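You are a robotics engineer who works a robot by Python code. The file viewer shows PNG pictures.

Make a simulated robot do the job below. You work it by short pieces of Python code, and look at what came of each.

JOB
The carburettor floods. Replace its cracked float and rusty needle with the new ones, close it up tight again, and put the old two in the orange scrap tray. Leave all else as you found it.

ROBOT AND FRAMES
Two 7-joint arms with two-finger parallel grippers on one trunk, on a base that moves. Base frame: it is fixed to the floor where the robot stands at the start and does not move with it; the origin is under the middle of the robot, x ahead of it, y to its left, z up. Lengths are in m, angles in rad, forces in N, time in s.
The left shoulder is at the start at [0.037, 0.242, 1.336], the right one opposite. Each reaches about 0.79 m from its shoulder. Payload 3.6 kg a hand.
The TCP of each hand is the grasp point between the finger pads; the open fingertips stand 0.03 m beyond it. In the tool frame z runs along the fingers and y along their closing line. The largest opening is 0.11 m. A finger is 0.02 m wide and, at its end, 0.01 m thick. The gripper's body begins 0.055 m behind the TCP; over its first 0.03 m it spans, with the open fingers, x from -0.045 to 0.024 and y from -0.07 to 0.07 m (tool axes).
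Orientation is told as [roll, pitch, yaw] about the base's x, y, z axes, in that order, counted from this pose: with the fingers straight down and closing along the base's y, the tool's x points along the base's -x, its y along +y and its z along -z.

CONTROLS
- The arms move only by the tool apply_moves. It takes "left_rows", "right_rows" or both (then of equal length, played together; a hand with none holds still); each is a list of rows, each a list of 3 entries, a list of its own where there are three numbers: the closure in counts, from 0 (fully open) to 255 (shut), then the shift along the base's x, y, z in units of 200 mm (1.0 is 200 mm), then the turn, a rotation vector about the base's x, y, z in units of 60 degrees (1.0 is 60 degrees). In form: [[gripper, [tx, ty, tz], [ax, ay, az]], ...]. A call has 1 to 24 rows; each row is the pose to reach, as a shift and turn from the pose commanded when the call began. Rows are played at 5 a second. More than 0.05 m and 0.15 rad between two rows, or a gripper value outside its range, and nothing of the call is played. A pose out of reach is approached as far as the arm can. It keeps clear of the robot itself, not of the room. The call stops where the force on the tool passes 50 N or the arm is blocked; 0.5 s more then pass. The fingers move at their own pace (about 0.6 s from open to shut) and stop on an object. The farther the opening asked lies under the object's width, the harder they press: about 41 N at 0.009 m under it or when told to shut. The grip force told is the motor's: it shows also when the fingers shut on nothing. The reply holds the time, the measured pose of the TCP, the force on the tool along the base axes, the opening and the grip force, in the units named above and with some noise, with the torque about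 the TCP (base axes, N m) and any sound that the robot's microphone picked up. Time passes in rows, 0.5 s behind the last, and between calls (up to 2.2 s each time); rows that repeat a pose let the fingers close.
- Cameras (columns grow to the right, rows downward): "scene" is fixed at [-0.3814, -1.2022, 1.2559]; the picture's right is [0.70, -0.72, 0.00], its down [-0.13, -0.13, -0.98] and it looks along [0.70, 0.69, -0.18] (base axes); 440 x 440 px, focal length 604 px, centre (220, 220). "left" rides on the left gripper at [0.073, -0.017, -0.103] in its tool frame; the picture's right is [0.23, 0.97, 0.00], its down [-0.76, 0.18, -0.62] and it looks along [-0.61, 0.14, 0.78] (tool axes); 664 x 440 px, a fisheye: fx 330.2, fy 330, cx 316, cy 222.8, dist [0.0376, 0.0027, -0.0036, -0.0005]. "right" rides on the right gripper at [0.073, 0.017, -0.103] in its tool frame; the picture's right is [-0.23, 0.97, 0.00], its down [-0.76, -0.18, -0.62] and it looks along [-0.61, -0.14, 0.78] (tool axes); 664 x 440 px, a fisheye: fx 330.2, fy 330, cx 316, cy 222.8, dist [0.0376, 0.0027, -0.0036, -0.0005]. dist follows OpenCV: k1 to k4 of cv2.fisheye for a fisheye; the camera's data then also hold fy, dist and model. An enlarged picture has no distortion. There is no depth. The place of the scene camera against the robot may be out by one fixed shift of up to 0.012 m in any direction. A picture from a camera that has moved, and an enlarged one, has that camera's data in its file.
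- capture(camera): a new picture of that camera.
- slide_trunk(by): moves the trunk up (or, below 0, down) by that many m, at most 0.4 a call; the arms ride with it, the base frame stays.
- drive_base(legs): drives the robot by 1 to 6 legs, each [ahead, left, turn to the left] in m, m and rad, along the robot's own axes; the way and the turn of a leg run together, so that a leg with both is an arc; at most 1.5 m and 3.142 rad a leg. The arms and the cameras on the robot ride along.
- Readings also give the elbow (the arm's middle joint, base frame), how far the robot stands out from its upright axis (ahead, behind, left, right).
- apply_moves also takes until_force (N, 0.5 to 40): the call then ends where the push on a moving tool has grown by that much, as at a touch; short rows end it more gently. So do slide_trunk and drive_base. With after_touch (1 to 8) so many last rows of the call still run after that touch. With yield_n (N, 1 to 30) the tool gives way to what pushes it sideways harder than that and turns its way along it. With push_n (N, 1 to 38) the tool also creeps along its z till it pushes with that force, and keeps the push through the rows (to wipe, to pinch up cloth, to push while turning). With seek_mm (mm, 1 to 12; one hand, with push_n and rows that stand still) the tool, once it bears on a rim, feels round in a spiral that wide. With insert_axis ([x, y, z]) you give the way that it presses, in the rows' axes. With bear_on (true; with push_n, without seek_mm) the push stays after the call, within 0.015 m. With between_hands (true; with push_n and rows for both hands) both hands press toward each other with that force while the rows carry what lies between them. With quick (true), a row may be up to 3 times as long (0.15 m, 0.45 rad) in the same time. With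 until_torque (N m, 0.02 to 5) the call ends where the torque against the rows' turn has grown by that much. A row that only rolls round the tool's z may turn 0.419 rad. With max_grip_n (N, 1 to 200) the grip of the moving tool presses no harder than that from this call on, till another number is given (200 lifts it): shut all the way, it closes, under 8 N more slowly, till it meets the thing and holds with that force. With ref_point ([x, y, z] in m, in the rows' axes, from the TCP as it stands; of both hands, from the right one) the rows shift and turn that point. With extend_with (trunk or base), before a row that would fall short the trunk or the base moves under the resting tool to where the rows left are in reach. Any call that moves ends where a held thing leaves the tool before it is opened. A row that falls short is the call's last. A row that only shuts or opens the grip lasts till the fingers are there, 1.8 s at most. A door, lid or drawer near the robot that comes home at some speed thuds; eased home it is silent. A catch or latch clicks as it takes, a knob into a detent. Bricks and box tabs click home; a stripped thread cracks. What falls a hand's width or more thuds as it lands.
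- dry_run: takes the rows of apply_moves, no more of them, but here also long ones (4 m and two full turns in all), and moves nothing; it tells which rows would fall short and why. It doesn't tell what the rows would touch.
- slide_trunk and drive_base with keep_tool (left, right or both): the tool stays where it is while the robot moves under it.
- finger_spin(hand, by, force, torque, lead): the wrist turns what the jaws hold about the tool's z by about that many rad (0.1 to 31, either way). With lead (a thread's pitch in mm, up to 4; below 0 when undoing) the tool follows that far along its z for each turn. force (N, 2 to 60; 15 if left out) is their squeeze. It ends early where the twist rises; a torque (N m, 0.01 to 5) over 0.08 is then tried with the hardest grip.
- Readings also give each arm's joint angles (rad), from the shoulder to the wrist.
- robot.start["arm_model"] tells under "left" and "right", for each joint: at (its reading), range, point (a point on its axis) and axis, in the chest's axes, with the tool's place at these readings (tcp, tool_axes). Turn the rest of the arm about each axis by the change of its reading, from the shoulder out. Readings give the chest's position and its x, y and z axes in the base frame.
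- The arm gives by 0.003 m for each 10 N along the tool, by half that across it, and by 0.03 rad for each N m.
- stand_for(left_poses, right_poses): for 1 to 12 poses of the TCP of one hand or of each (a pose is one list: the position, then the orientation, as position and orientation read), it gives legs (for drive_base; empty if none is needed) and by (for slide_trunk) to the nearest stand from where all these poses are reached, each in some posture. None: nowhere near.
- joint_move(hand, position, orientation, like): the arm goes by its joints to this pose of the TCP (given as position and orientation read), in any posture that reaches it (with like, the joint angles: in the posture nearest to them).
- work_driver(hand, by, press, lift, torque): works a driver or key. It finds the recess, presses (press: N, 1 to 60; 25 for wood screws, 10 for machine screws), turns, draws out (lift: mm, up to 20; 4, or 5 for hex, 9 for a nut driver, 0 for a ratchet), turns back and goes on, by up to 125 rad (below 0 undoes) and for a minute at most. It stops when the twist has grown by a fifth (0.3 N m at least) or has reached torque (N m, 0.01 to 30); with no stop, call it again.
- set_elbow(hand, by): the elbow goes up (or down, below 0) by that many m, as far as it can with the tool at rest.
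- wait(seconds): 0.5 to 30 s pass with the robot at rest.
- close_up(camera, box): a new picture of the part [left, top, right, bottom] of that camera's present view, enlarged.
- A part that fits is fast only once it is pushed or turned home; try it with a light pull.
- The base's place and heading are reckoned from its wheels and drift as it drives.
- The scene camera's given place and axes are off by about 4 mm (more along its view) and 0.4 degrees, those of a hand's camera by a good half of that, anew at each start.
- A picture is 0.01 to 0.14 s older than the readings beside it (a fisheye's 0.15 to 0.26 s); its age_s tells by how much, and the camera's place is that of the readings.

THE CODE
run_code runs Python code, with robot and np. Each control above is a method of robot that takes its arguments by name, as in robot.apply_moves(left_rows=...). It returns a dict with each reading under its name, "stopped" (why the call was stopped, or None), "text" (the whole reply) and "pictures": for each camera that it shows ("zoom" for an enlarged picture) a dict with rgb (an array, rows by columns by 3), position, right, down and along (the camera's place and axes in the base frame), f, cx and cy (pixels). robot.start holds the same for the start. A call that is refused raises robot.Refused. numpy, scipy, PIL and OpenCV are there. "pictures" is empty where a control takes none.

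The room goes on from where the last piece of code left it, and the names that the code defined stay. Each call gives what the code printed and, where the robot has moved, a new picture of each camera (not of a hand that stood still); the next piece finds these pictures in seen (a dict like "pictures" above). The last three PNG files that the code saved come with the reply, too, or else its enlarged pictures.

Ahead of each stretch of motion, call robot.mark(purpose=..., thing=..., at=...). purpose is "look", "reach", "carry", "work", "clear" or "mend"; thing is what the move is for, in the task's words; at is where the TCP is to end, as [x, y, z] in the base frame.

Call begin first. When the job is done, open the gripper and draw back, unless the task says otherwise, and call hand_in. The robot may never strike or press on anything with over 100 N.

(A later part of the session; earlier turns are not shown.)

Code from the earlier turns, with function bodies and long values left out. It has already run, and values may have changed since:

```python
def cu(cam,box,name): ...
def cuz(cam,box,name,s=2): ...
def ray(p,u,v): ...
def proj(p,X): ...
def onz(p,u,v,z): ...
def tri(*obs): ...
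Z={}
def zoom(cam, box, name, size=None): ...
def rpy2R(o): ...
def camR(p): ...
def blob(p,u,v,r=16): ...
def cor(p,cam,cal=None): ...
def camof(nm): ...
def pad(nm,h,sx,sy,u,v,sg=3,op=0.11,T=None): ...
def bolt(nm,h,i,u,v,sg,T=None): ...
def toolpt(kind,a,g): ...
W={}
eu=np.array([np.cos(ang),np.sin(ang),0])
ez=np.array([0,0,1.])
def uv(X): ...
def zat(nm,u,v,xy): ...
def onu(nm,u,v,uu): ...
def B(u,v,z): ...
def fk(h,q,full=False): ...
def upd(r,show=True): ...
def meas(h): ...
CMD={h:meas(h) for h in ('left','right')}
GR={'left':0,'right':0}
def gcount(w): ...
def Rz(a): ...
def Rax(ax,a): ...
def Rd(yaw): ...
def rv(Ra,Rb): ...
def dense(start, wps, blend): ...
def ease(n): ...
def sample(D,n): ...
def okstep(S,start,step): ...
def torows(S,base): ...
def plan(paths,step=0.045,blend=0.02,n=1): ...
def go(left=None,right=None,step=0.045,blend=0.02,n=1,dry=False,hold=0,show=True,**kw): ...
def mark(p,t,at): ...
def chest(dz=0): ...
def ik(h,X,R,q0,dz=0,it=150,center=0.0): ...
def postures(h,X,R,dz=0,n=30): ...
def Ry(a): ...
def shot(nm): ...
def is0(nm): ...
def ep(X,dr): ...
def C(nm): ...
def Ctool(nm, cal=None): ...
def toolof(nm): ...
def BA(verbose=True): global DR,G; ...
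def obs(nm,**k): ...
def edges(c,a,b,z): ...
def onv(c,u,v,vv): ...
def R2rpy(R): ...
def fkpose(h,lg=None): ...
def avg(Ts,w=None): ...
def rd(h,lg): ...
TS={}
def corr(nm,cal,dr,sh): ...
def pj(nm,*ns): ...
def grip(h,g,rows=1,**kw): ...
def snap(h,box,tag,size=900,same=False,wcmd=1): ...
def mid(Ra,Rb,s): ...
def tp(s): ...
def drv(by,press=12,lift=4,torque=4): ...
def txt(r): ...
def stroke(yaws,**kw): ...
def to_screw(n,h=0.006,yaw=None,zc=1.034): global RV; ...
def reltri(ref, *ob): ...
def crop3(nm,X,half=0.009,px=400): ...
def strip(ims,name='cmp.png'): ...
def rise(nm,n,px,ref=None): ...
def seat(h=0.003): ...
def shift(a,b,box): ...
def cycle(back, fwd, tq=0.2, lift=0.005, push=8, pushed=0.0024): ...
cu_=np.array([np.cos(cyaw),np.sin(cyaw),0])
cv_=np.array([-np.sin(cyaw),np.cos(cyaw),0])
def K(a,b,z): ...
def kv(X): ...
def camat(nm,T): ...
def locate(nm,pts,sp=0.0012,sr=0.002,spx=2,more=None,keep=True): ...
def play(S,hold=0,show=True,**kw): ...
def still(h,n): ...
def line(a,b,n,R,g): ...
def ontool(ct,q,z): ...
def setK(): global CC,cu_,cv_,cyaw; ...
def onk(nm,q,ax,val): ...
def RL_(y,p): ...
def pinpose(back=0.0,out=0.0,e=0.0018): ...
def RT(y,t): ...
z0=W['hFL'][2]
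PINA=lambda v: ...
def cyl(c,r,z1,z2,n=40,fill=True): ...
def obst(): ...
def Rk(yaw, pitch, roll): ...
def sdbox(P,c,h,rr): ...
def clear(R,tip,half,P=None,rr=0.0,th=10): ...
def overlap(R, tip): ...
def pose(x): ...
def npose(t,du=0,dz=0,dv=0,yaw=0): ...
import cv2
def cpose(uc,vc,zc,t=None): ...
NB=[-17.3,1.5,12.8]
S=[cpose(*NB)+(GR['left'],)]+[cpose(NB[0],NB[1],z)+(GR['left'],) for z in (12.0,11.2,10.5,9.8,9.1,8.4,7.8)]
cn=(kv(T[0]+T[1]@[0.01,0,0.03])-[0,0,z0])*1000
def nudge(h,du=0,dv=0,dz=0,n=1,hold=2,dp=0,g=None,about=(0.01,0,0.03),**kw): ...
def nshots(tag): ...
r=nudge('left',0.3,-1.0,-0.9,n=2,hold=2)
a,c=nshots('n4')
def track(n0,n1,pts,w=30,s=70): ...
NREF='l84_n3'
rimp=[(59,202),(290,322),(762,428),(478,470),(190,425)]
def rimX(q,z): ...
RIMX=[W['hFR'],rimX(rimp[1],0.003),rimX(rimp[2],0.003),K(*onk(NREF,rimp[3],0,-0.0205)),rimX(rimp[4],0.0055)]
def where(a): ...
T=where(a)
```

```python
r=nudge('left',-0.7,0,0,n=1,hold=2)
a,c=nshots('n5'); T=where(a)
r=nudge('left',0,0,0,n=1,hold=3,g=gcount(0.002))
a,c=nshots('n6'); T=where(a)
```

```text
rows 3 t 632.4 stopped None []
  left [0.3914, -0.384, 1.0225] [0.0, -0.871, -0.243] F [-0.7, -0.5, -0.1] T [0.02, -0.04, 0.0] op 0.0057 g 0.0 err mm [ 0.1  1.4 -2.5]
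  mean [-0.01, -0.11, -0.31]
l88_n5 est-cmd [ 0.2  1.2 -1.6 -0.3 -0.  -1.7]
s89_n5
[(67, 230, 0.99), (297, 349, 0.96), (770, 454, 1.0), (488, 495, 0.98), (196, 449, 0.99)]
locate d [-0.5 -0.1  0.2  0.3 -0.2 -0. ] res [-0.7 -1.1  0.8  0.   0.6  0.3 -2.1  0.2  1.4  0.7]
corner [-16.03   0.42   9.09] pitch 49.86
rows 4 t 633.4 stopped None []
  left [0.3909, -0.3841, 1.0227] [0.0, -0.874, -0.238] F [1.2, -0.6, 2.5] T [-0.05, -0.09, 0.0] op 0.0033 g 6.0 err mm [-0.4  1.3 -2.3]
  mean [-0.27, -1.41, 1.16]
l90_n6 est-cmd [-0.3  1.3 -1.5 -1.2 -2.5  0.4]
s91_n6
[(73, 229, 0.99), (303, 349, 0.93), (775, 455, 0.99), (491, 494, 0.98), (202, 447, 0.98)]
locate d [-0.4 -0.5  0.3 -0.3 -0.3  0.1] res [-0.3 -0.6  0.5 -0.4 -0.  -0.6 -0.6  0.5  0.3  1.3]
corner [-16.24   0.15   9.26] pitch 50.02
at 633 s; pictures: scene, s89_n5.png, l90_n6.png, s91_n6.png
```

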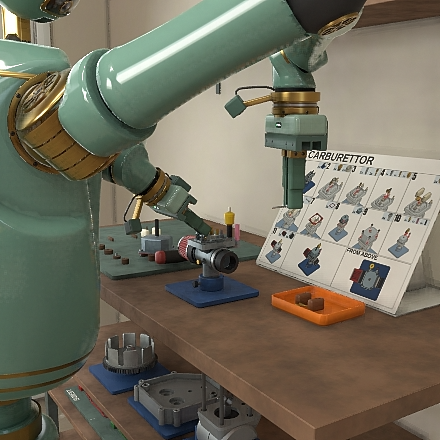

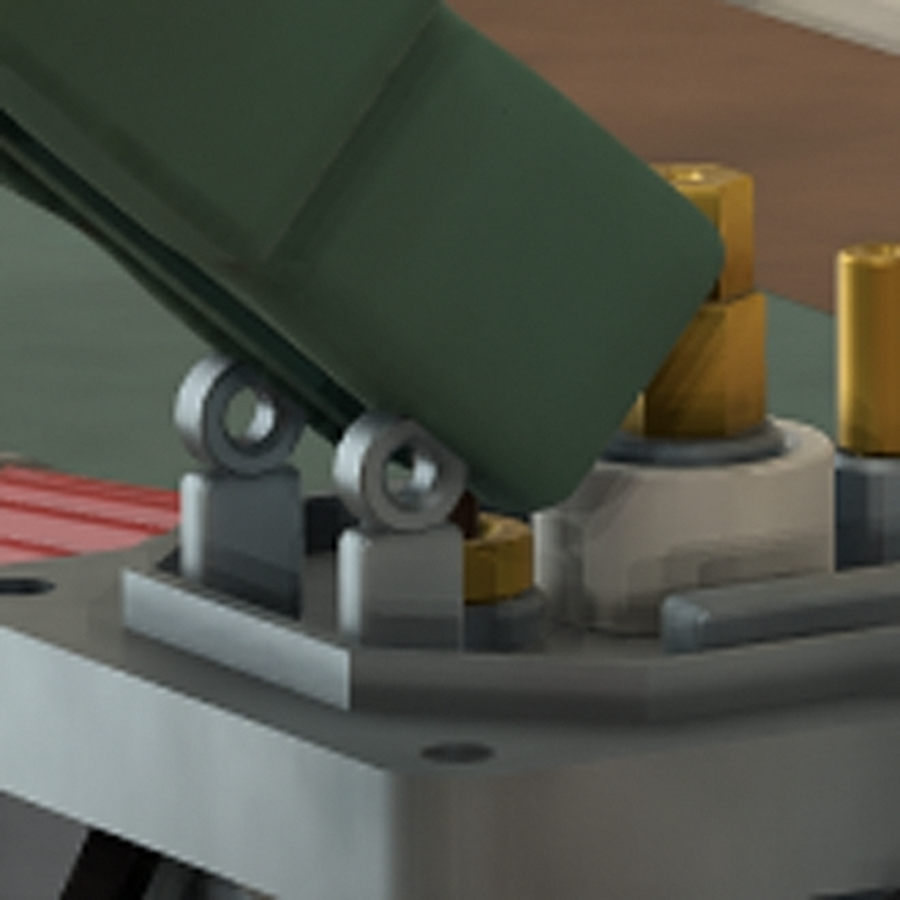

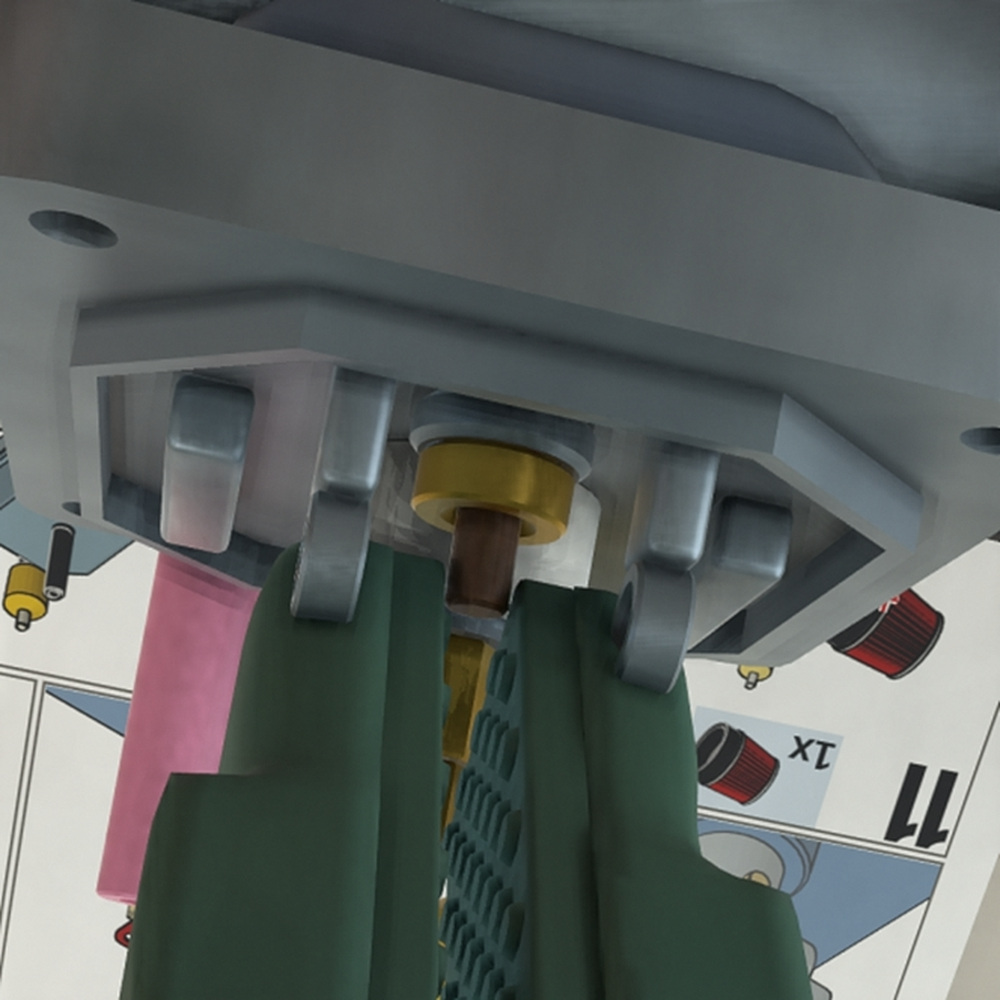

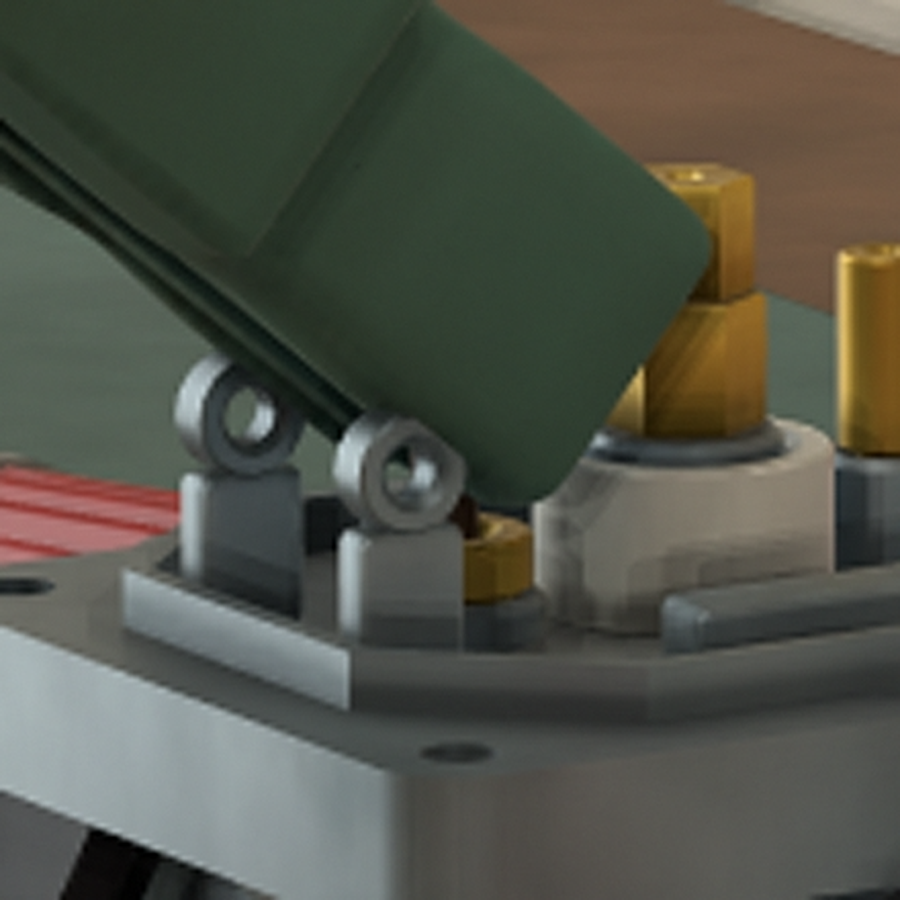

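```python
CMDN=CMD['left']; TNG=T; nG=a
mark('carry','rusty needle',B(0.60,-0.405,0.925))
r=nudge('left',0,0,4.0,n=3,hold=0)
a,c=nshots('n7'); T=where(a)
```

```text
rows 3 t 634.6 stopped None []
  left [0.3906, -0.3855, 1.0288] [-0.003, -0.869, -0.24] F [-0.6, -0.2, 0.5] T [0.0, -0.04, 0.01] op 0.0033 g 6.2 err mm [-0.7 -0.1 -0.2]
  mean None
l92_n7 est-cmd [-0.6  0.1 -0.7 -1.   0.1 -2.1]
s93_n7
[(97, 164, 0.99), (325, 285, 0.92), (796, 393, 0.98), (506, 435, 0.98), (221, 392, 0.99)]
locate d [-0.4 -0.  -0.6 -0.3  0.2  0.6] res [-1.7 -0.2 -0.4  0.3 -2.  -0.6  3.5  0.8  0.9 -0.4]
corner [-16.46  -0.37  12.95] pitch 49.85
at 635 s; pictures: scene, left, l92_n7.png, s93_n7.png
```

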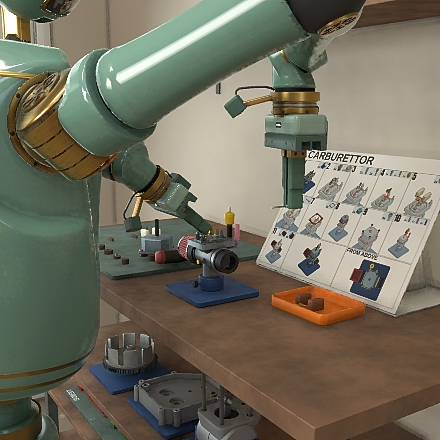

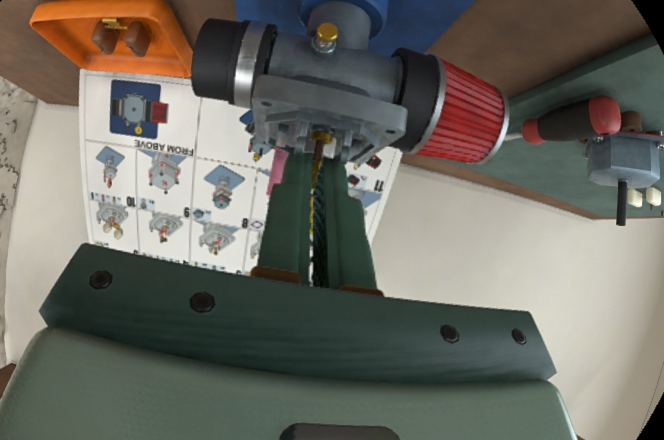

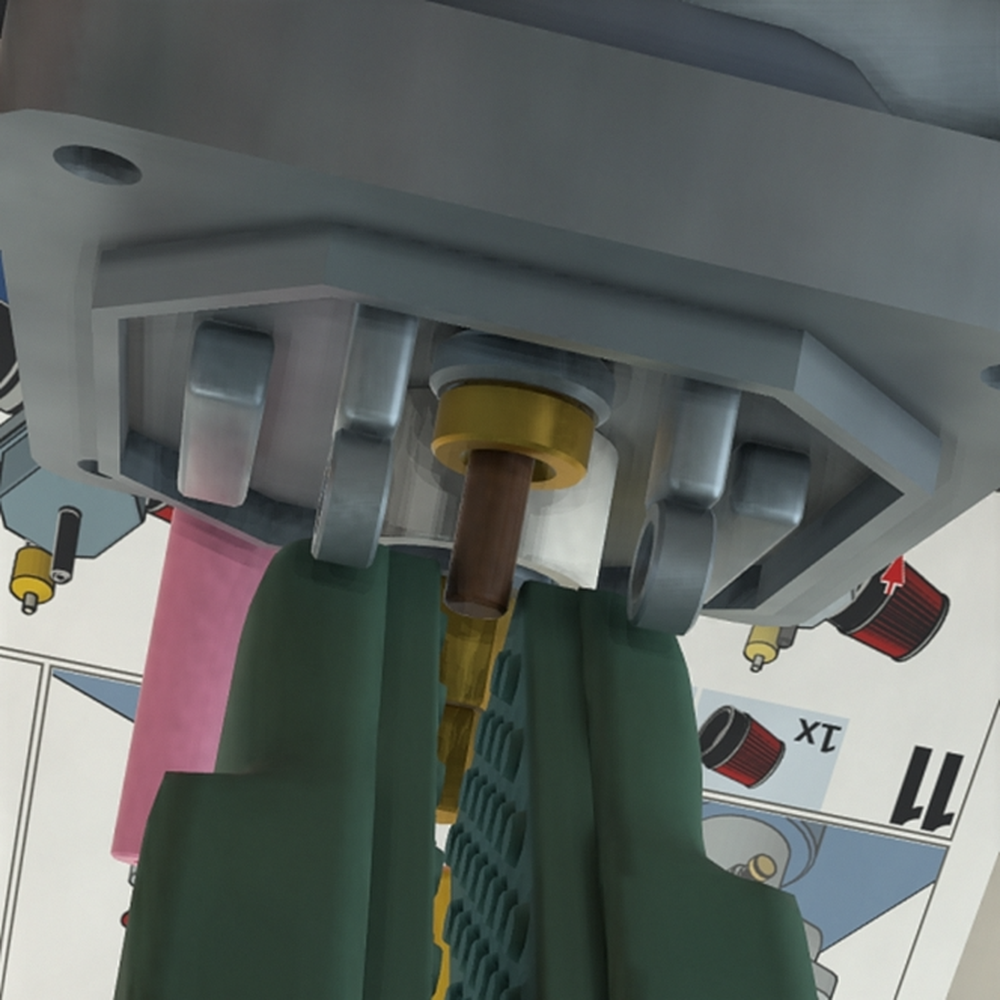

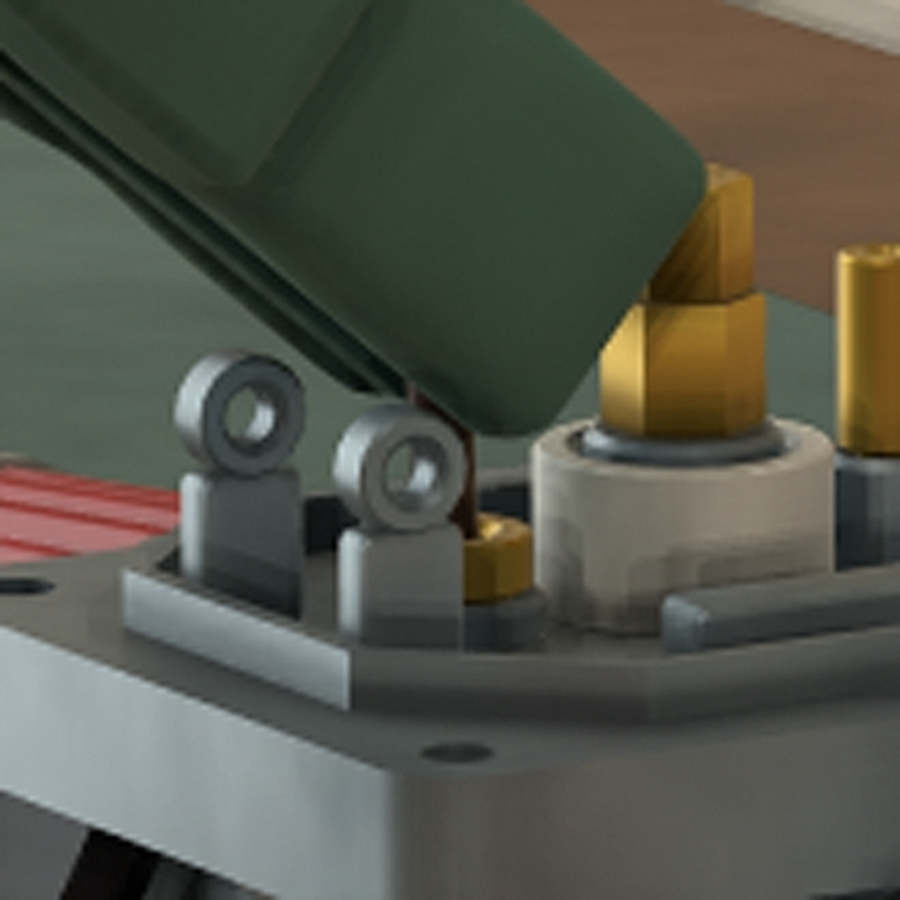

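```python
r=nudge('left',0.3,0.3,22.0,n=6,hold=0)
a,c=nshots('n8'); c=snap('scene',[188,212,222,246],'n8',900)
for q in [(715,397),(40,277),(100,697),(525,745)]:
    print(np.round(uv(onz(C('l71_attray'),*q,0.901)),4))
```

```text
rows 6 t 636.1 stopped None []
  left [0.391, -0.3862, 1.0493] [-0.003, -0.869, -0.24] F [-0.2, 0.6, 0.1] T [-0.03, -0.01, -0.01] op 0.0033 g 6.8 err mm [-0.6 -1.  -1.7]
  mean None
l94_n8 est-cmd [-0.4 -0.3 -1.4  0.4  0.4 -1.6]
s95_n8
s96_n8
[ 0.5663 -0.3992  0.901 ]
[ 0.5786 -0.5211  0.901 ]
[ 0.6774 -0.5145  0.901 ]
[ 0.665  -0.4002  0.901 ]
at 636 s; pictures: scene, left, l94_n8.png, s95_n8.png, s96_n8.png
```

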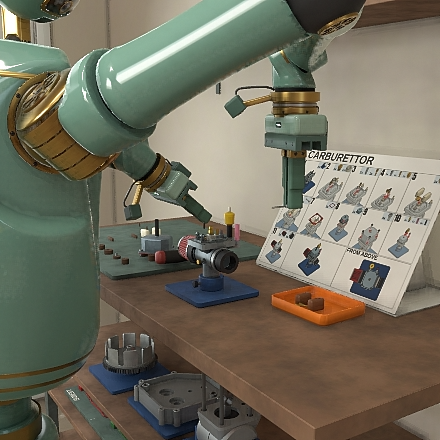

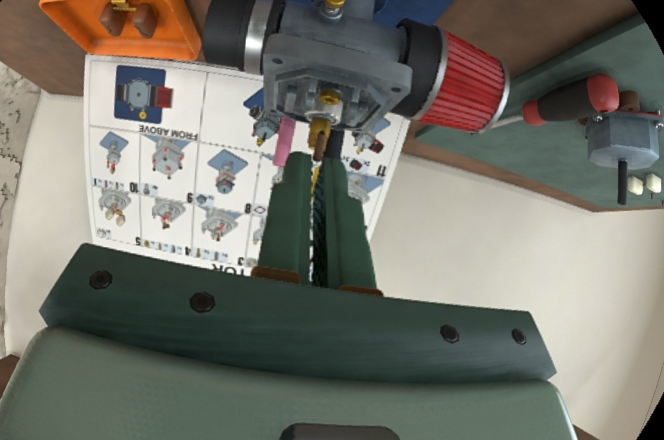

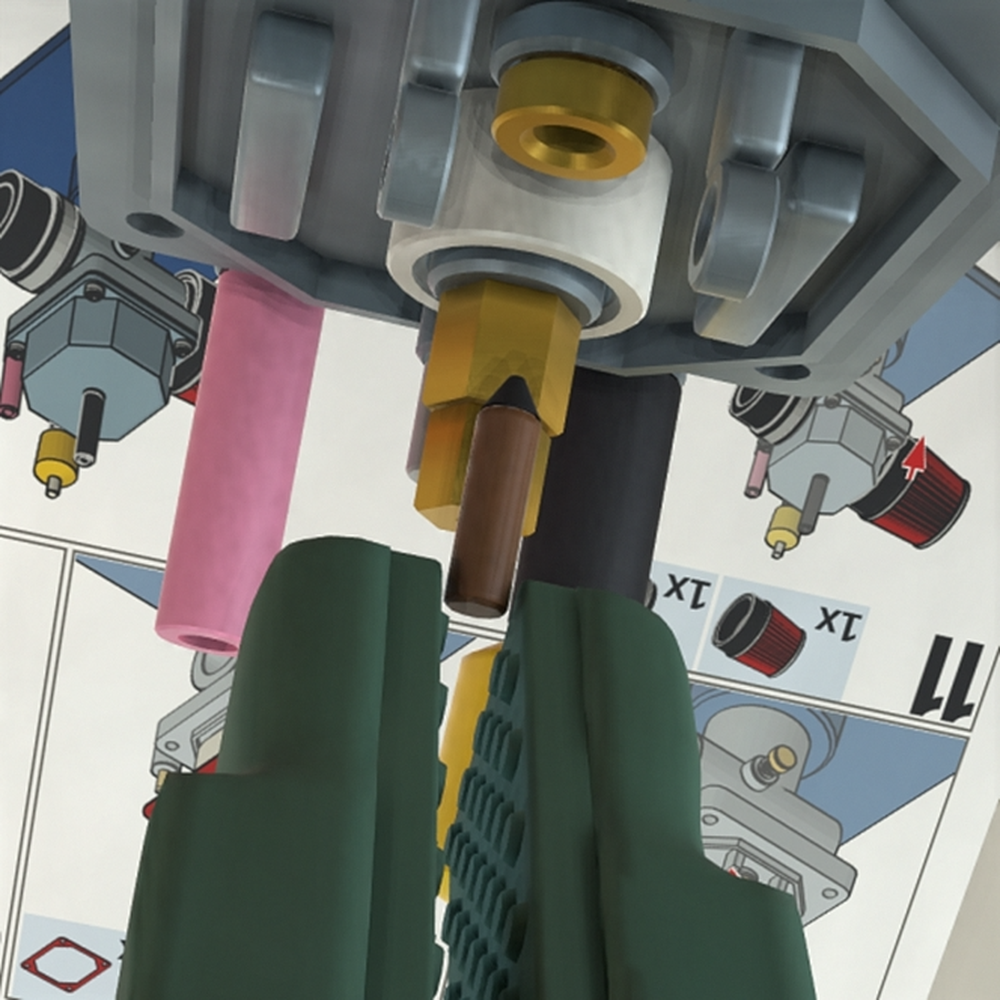

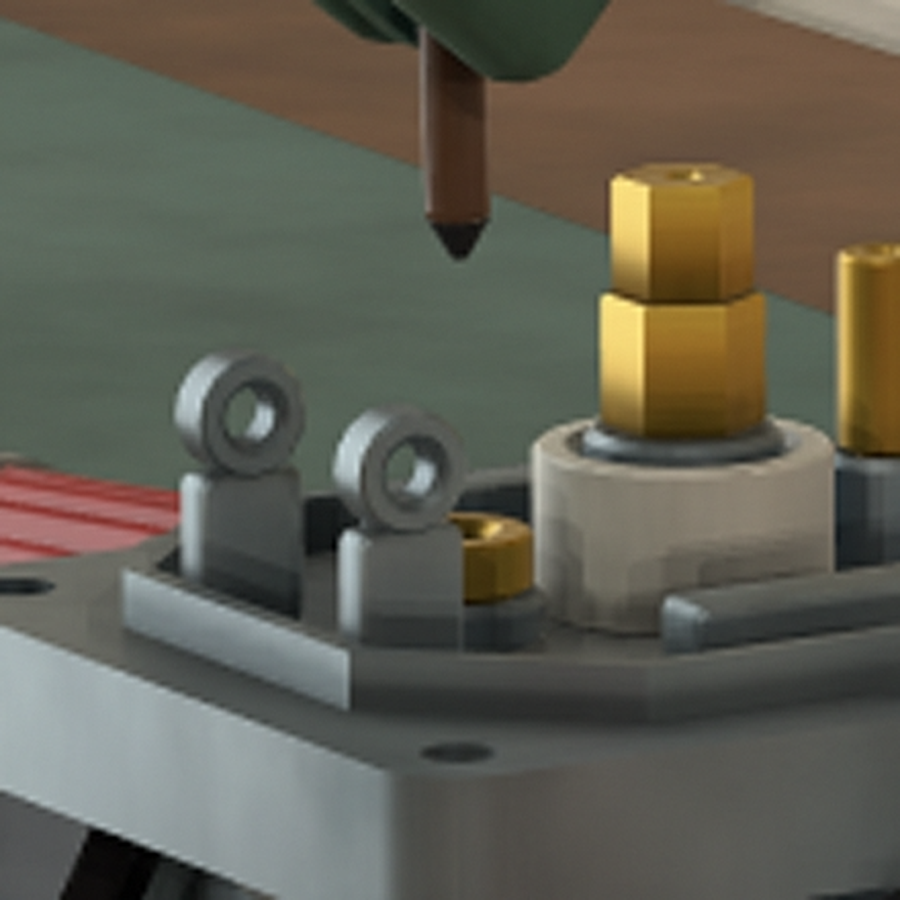

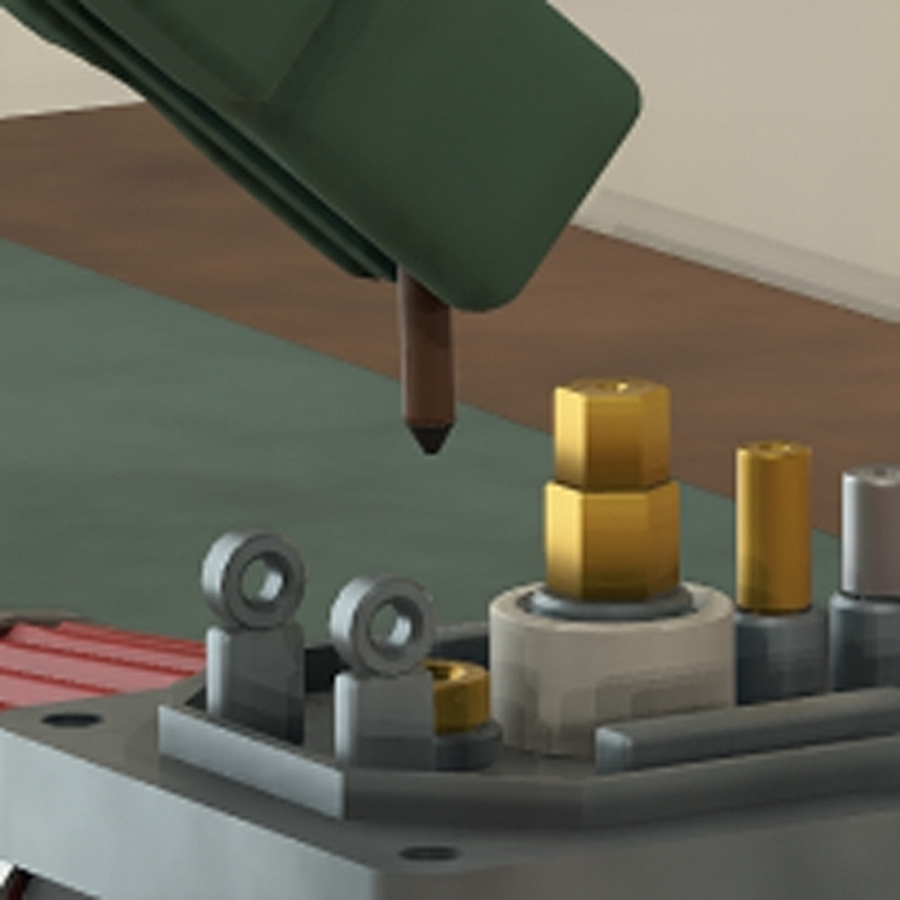

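```python
nOUT=a
RTN=RT(0,6); XTN=B(0.650,-0.415,0.898)-RTN@np.array([0,0,0.03])
X0=CMD['left'][0]
path=[(X0+[0,0,0.03],RT(0,46)),(B(0.55,-0.345,1.085),RT(0,24)),(XTN+[0,0,0.07]-0.005*eu,RTN),(XTN,RTN)]
r=go(left=path,dry=True,step=0.035)
if 'every row is in reach' in r['text']:
    mark('carry','rusty needle',XTN)
    r=go(left=path,step=0.035,blend=0.025)
    a=snap('left',[220,60,420,260],'ntray',900)
    c=snap('scene',[265,250,375,335],'ntray',900)
```

```text
14 rows: every row is in reach
rows 14 t 639.4 stopped None
["left joints allow a turn about the tool's z of: [4.363, -1.571]"]
  left [0.5134, -0.5721, 0.9277] [-0.002, -0.108, -0.237] F [-0.5, -0.3, -0.3] T [0.02, -0.03, 0.0] op 0.0033 g 7.1 err mm [-0.1 -0.2 -0.1]
l97_ntray est-cmd [-0.3  0.1 -0.1 -1.7 -3.1 -0.5]
s98_ntray
at 639 s; pictures: scene, left, l97_ntray.png, s98_ntray.png
```

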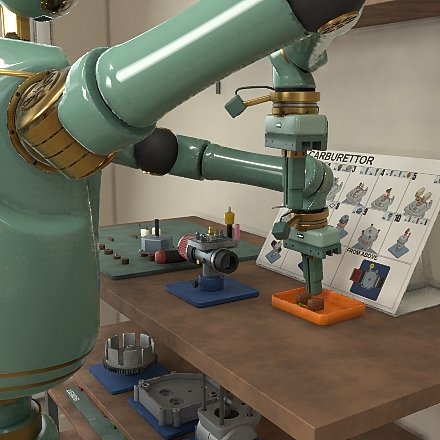

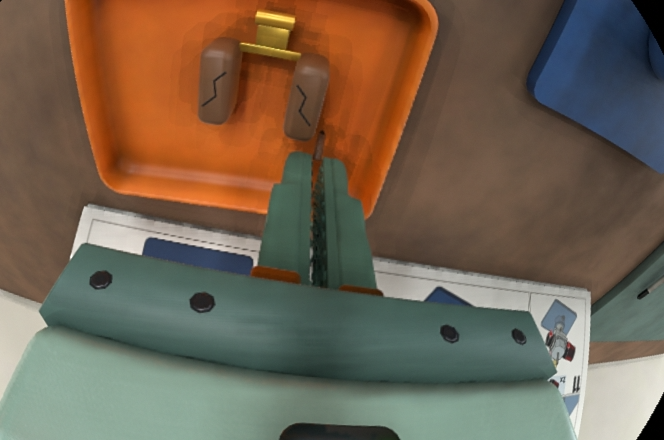

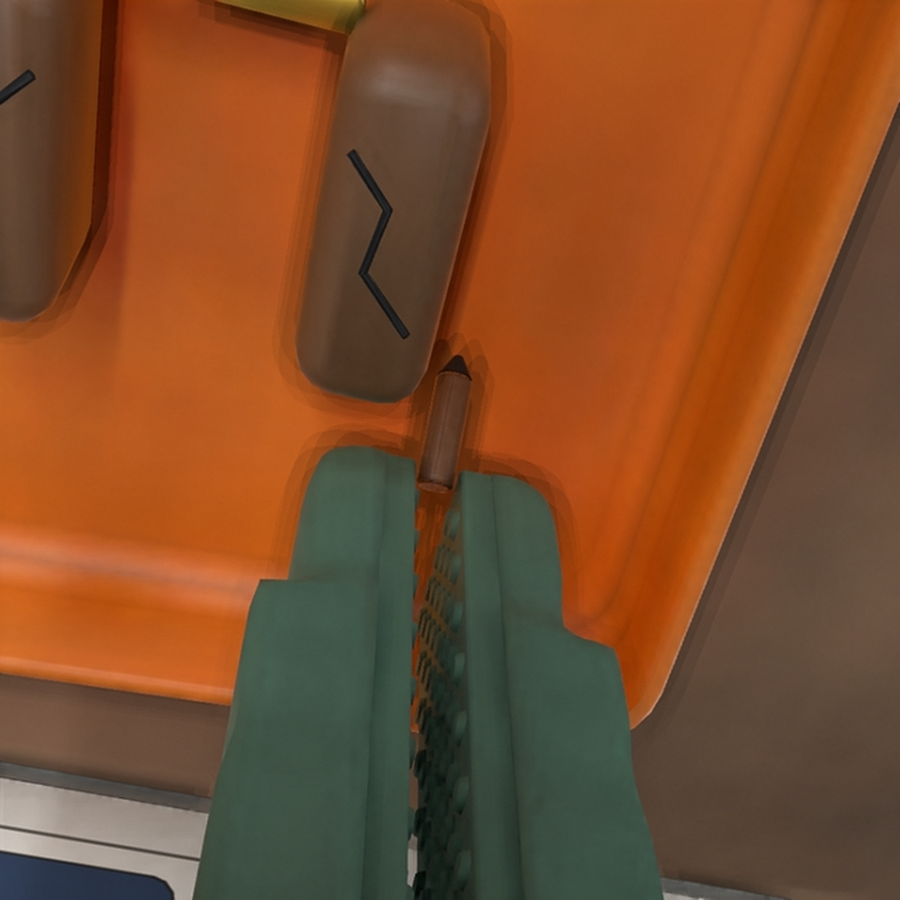

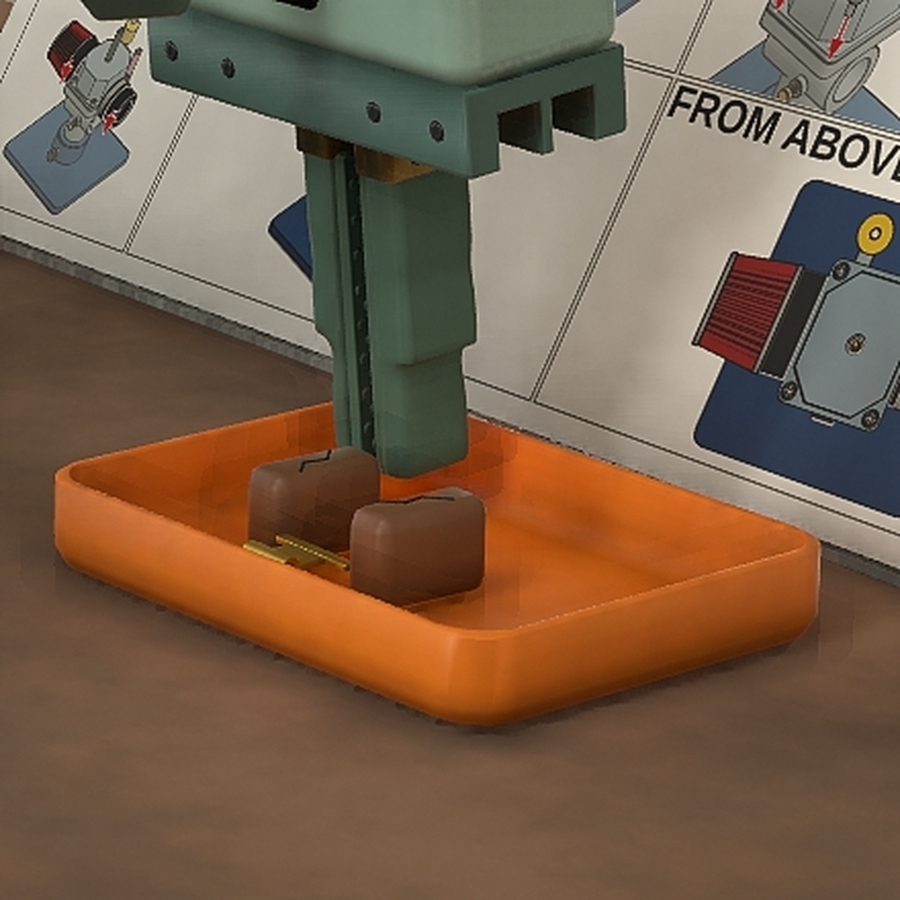

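```python
print(np.round(uv(W['needle']),4))
def RY(y,t): return Rz(np.radians(y))@RT(0,t)
def npose2(y,t,dz):
    R=RY(y,t); return W['needle']+[0,0,dz]-R@np.array([0.01,0,0.03]),R
for y in (0,-25,-45,-70):
    X,R=npose2(y,50,-0.003)
    path=[(XTN+[0,0,0.07],RTN),(B(0.56,-0.36,1.10),RY(0,6)),(B(0.50,-0.17,1.10),RY(y*0.4,15)),(X+[0,0,0.07],RY(y,44)),(X,R)]
    print(y,np.round(uv(X),3),end=' '); r=go(left=path,dry=True)
```

```text
[0.4351 0.0519 0.9042]
0 [0.419 0.051 0.928] 20 rows: left hand would fall short: row 14, 15, 16, 17, 18, 19, 20 (row 14: joint 4 at its end (1 is at the shoulder); short by 0.031 m and 0.052 rad; another posture of the arm reaches the last pose; with extend_with the robot looks for a place from which the rows are in reach)
-25 [0.42  0.058 0.928] 20 rows: left hand would fall short: row 14, 15, 16 (row 14: joint 4 at its end (1 is at the shoulder); short by 0.012 m and 0.017 rad; another posture of the arm reaches the last pose; with extend_with the robot looks for a place from which the rows are in reach)
-45 [0.423 0.063 0.928] 20 rows: every row is in reach
-70 [0.429 0.067 0.928] 21 rows: every row is in reach
at 639 s; pictures: scene
```

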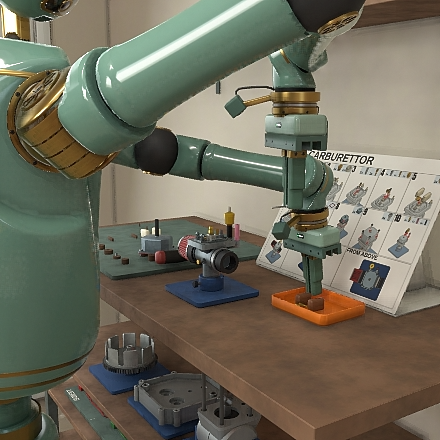

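```python
mark('clear','rusty needle',XTN+[0,0,0.07])
r=grip('left',gcount(0.010),rows=2)
a0=snap('left',[220,60,420,260],'nrel',700)
YN=-45
X,R=npose2(YN,50,0.014)
path=[(XTN+[0,0,0.07],RTN),(B(0.56,-0.36,1.10),RY(0,6)),(B(0.50,-0.17,1.10),RY(YN*0.4,15)),(X+[0,0,0.055],RY(YN,45)),(X,R)]
r=go(left=path,dry=True)
if 'every row is in reach' in r['text']:
    mark('reach','new needle',npose2(YN,50,-0.003)[0])
    r=go(left=path,step=0.045,blend=0.03,hold=2)
    a=snap('left',[255,85,385,215],'nn1',1000)
    p=proj(seen['scene'],W['needle']); print(p, r['left_joint angles'], r['left_elbow'])
    c=snap('scene',[p[0]-15,p[1]-22,p[0]+15,p[1]+8],'nn1',900)
```

```text
t 640.1 stopped None
  left [0.5136, -0.5721, 0.9277] [-0.002, -0.108, -0.239] F [0.4, 1.1, 0.3] T [0.01, 0.01, 0.0] op 0.0103 g 0.1
l99_nrel est-cmd [-0.3 -0.1 -0.1 -2.  -2.7 -1.4]
20 rows: every row is in reach
rows 22 t 644.6 stopped None
["left joints allow a turn about the tool's z of: [2.443, -4.538]"]
  left [0.4259, -0.0499, 0.943] [0.005, -0.873, -1.026] F [-0.1, -0.5, -0.4] T [-0.02, 0.02, 0.01] op 0.0103 g 0.0 err mm [ 1.3  1.4 -2.1]
l100_nn1 est-cmd [ 0.6  1.8 -1.6  0.5 -2.9  1.7]
[116.093  258.9559] [1.428, 1.82, -1.946, 2.086, 2.498, -0.438, -1.255] [0.1349, 0.1783, 1.2259]
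s101_nn1
at 645 s; pictures: scene, left, l99_nrel.png, l100_nn1.png, s101_nn1.png
```

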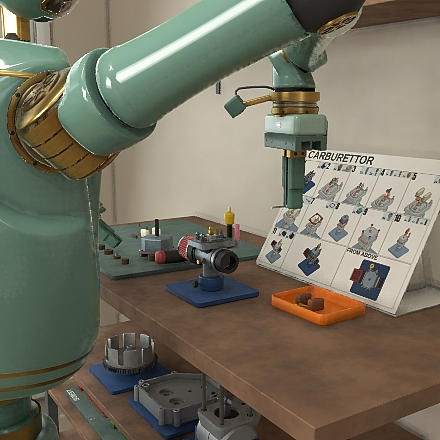

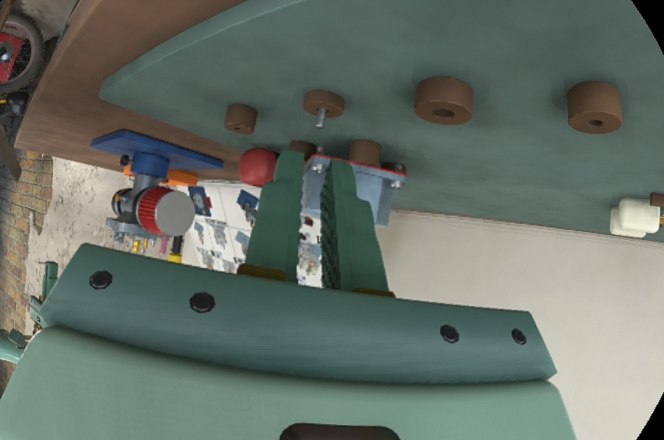

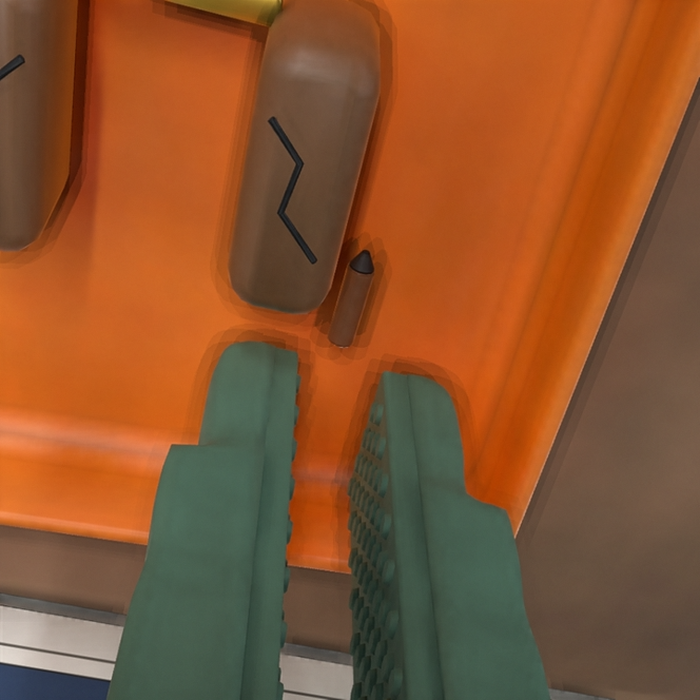

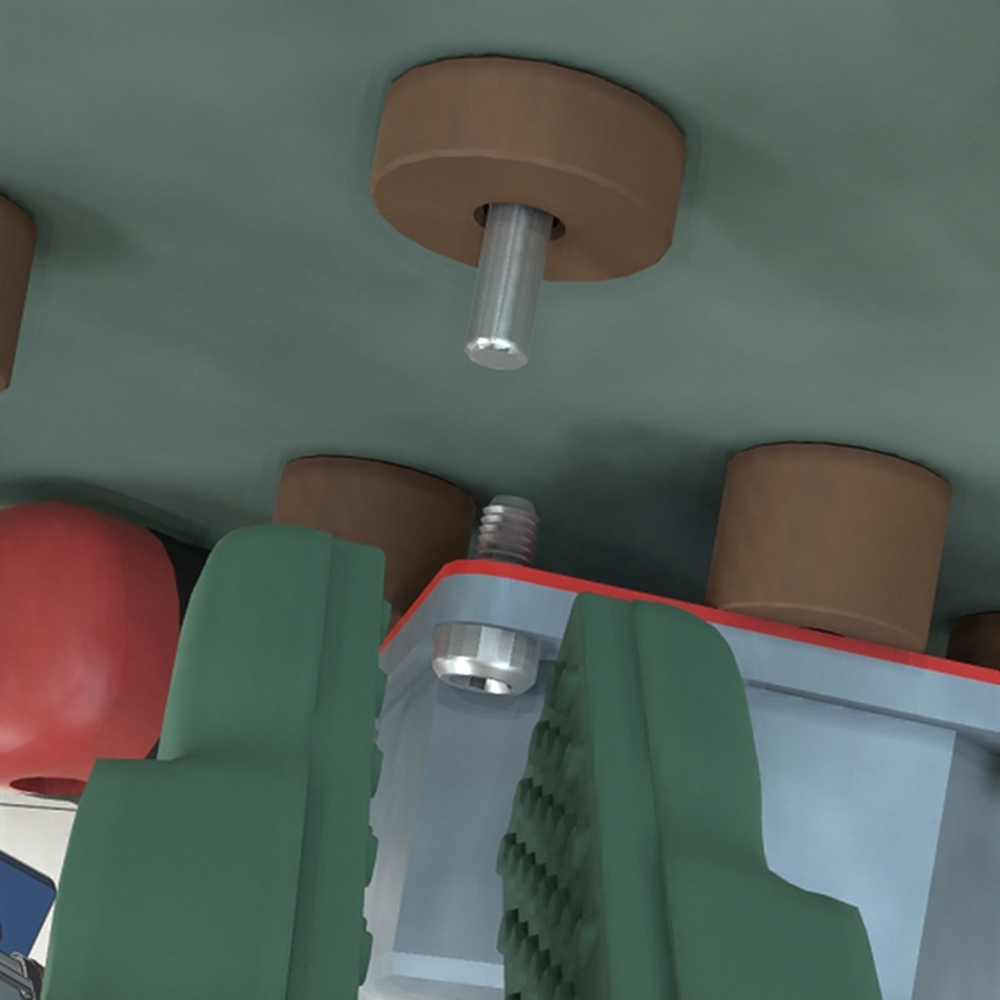

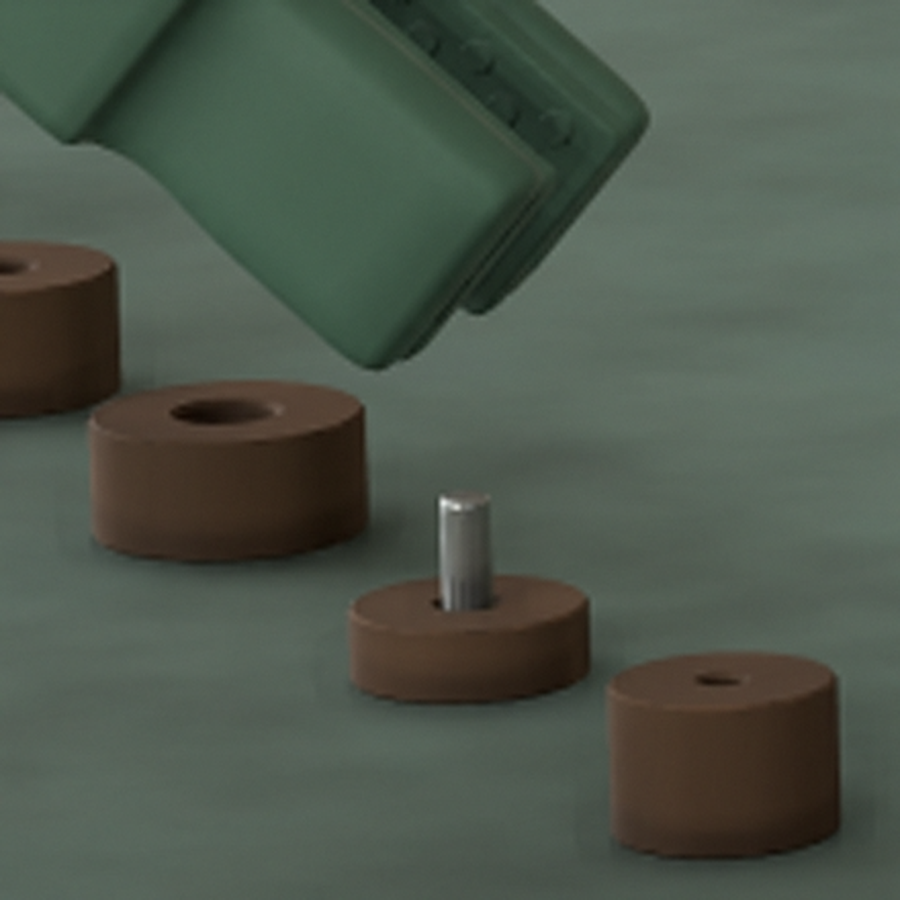

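```python
T=TS[shot(a)]
for yy in (0.006,-0.006):
    print(yy,np.round(proj(C(c),T[0]+T[1]@[0.0096,yy,0.03]),1), np.round(proj(C(c),T[0]+T[1]@[-0.0096,yy,0.03]),1))
print('pred needle',np.round(proj(C(c),W['needle']),1),np.round(proj(C(a),W['needle']),1))
d=np.array([478,317])-proj(C(c),T[0]+T[1]@[0.0096,0.006,0.03]); print(d)
Xn,e=tri((C(a),497,354),(C(c),465-d[0],499-d[1])); print(np.round(uv(Xn),4),e)
cor=T[0]+T[1]@[0.01,0,0.03]
f_=Rz(np.radians(YN))@cu_; s_=Rz(np.radians(YN))@cv_
print('needle-corner (fwd,side,z) mm',np.round(np.array([(Xn-cor)@f_,(Xn-cor)@s_,(Xn-cor)[2]])*1000,2))
```

```text
0.006 [485.1 315.4] [626.  140.6]
-0.006 [426.2 350.3] [568.  174.2]
pred needle [464.1 499.9] [500.2 357.4]
[-7.1094  1.5666]
[0.4355 0.0515 0.9041] [0.0003, 0.0003]
needle-corner (fwd,side,z) mm [  1.53  -1.21 -12.92]
at 645 s; pictures: none, as the robot has not moved
```

```python
X0,R0=CMD['left']
D=(1.3*f_-1.2*s_)/1000
S=[(X0+D*min(1,i/2)+np.array([0,0,-0.0156*i/4]),R0,gcount(0.0068)) for i in range(1,5)]
r=play({'left':S},hold=2)
a=snap('left',[255,85,385,215],'nn2',1000)
c=snap('scene',[p[0]-15,p[1]-22,p[0]+15,p[1]+8],'nn2',900)
```

```text
rows 6 t 645.9 stopped None []
  left [0.4255, -0.0515, 0.9273] [0.005, -0.873, -1.026] F [0.0, 0.1, 1.4] T [0.05, 0.01, 0.03] op 0.0072 g 0.0 err mm [ 1.2  1.5 -2.2]
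l102_nn2 est-cmd [   0.5    1.2   -1.3 -134.4 -247.3 -292.8]
s103_nn2
at 646 s; pictures: scene, left, l102_nn2.png, s103_nn2.png
```

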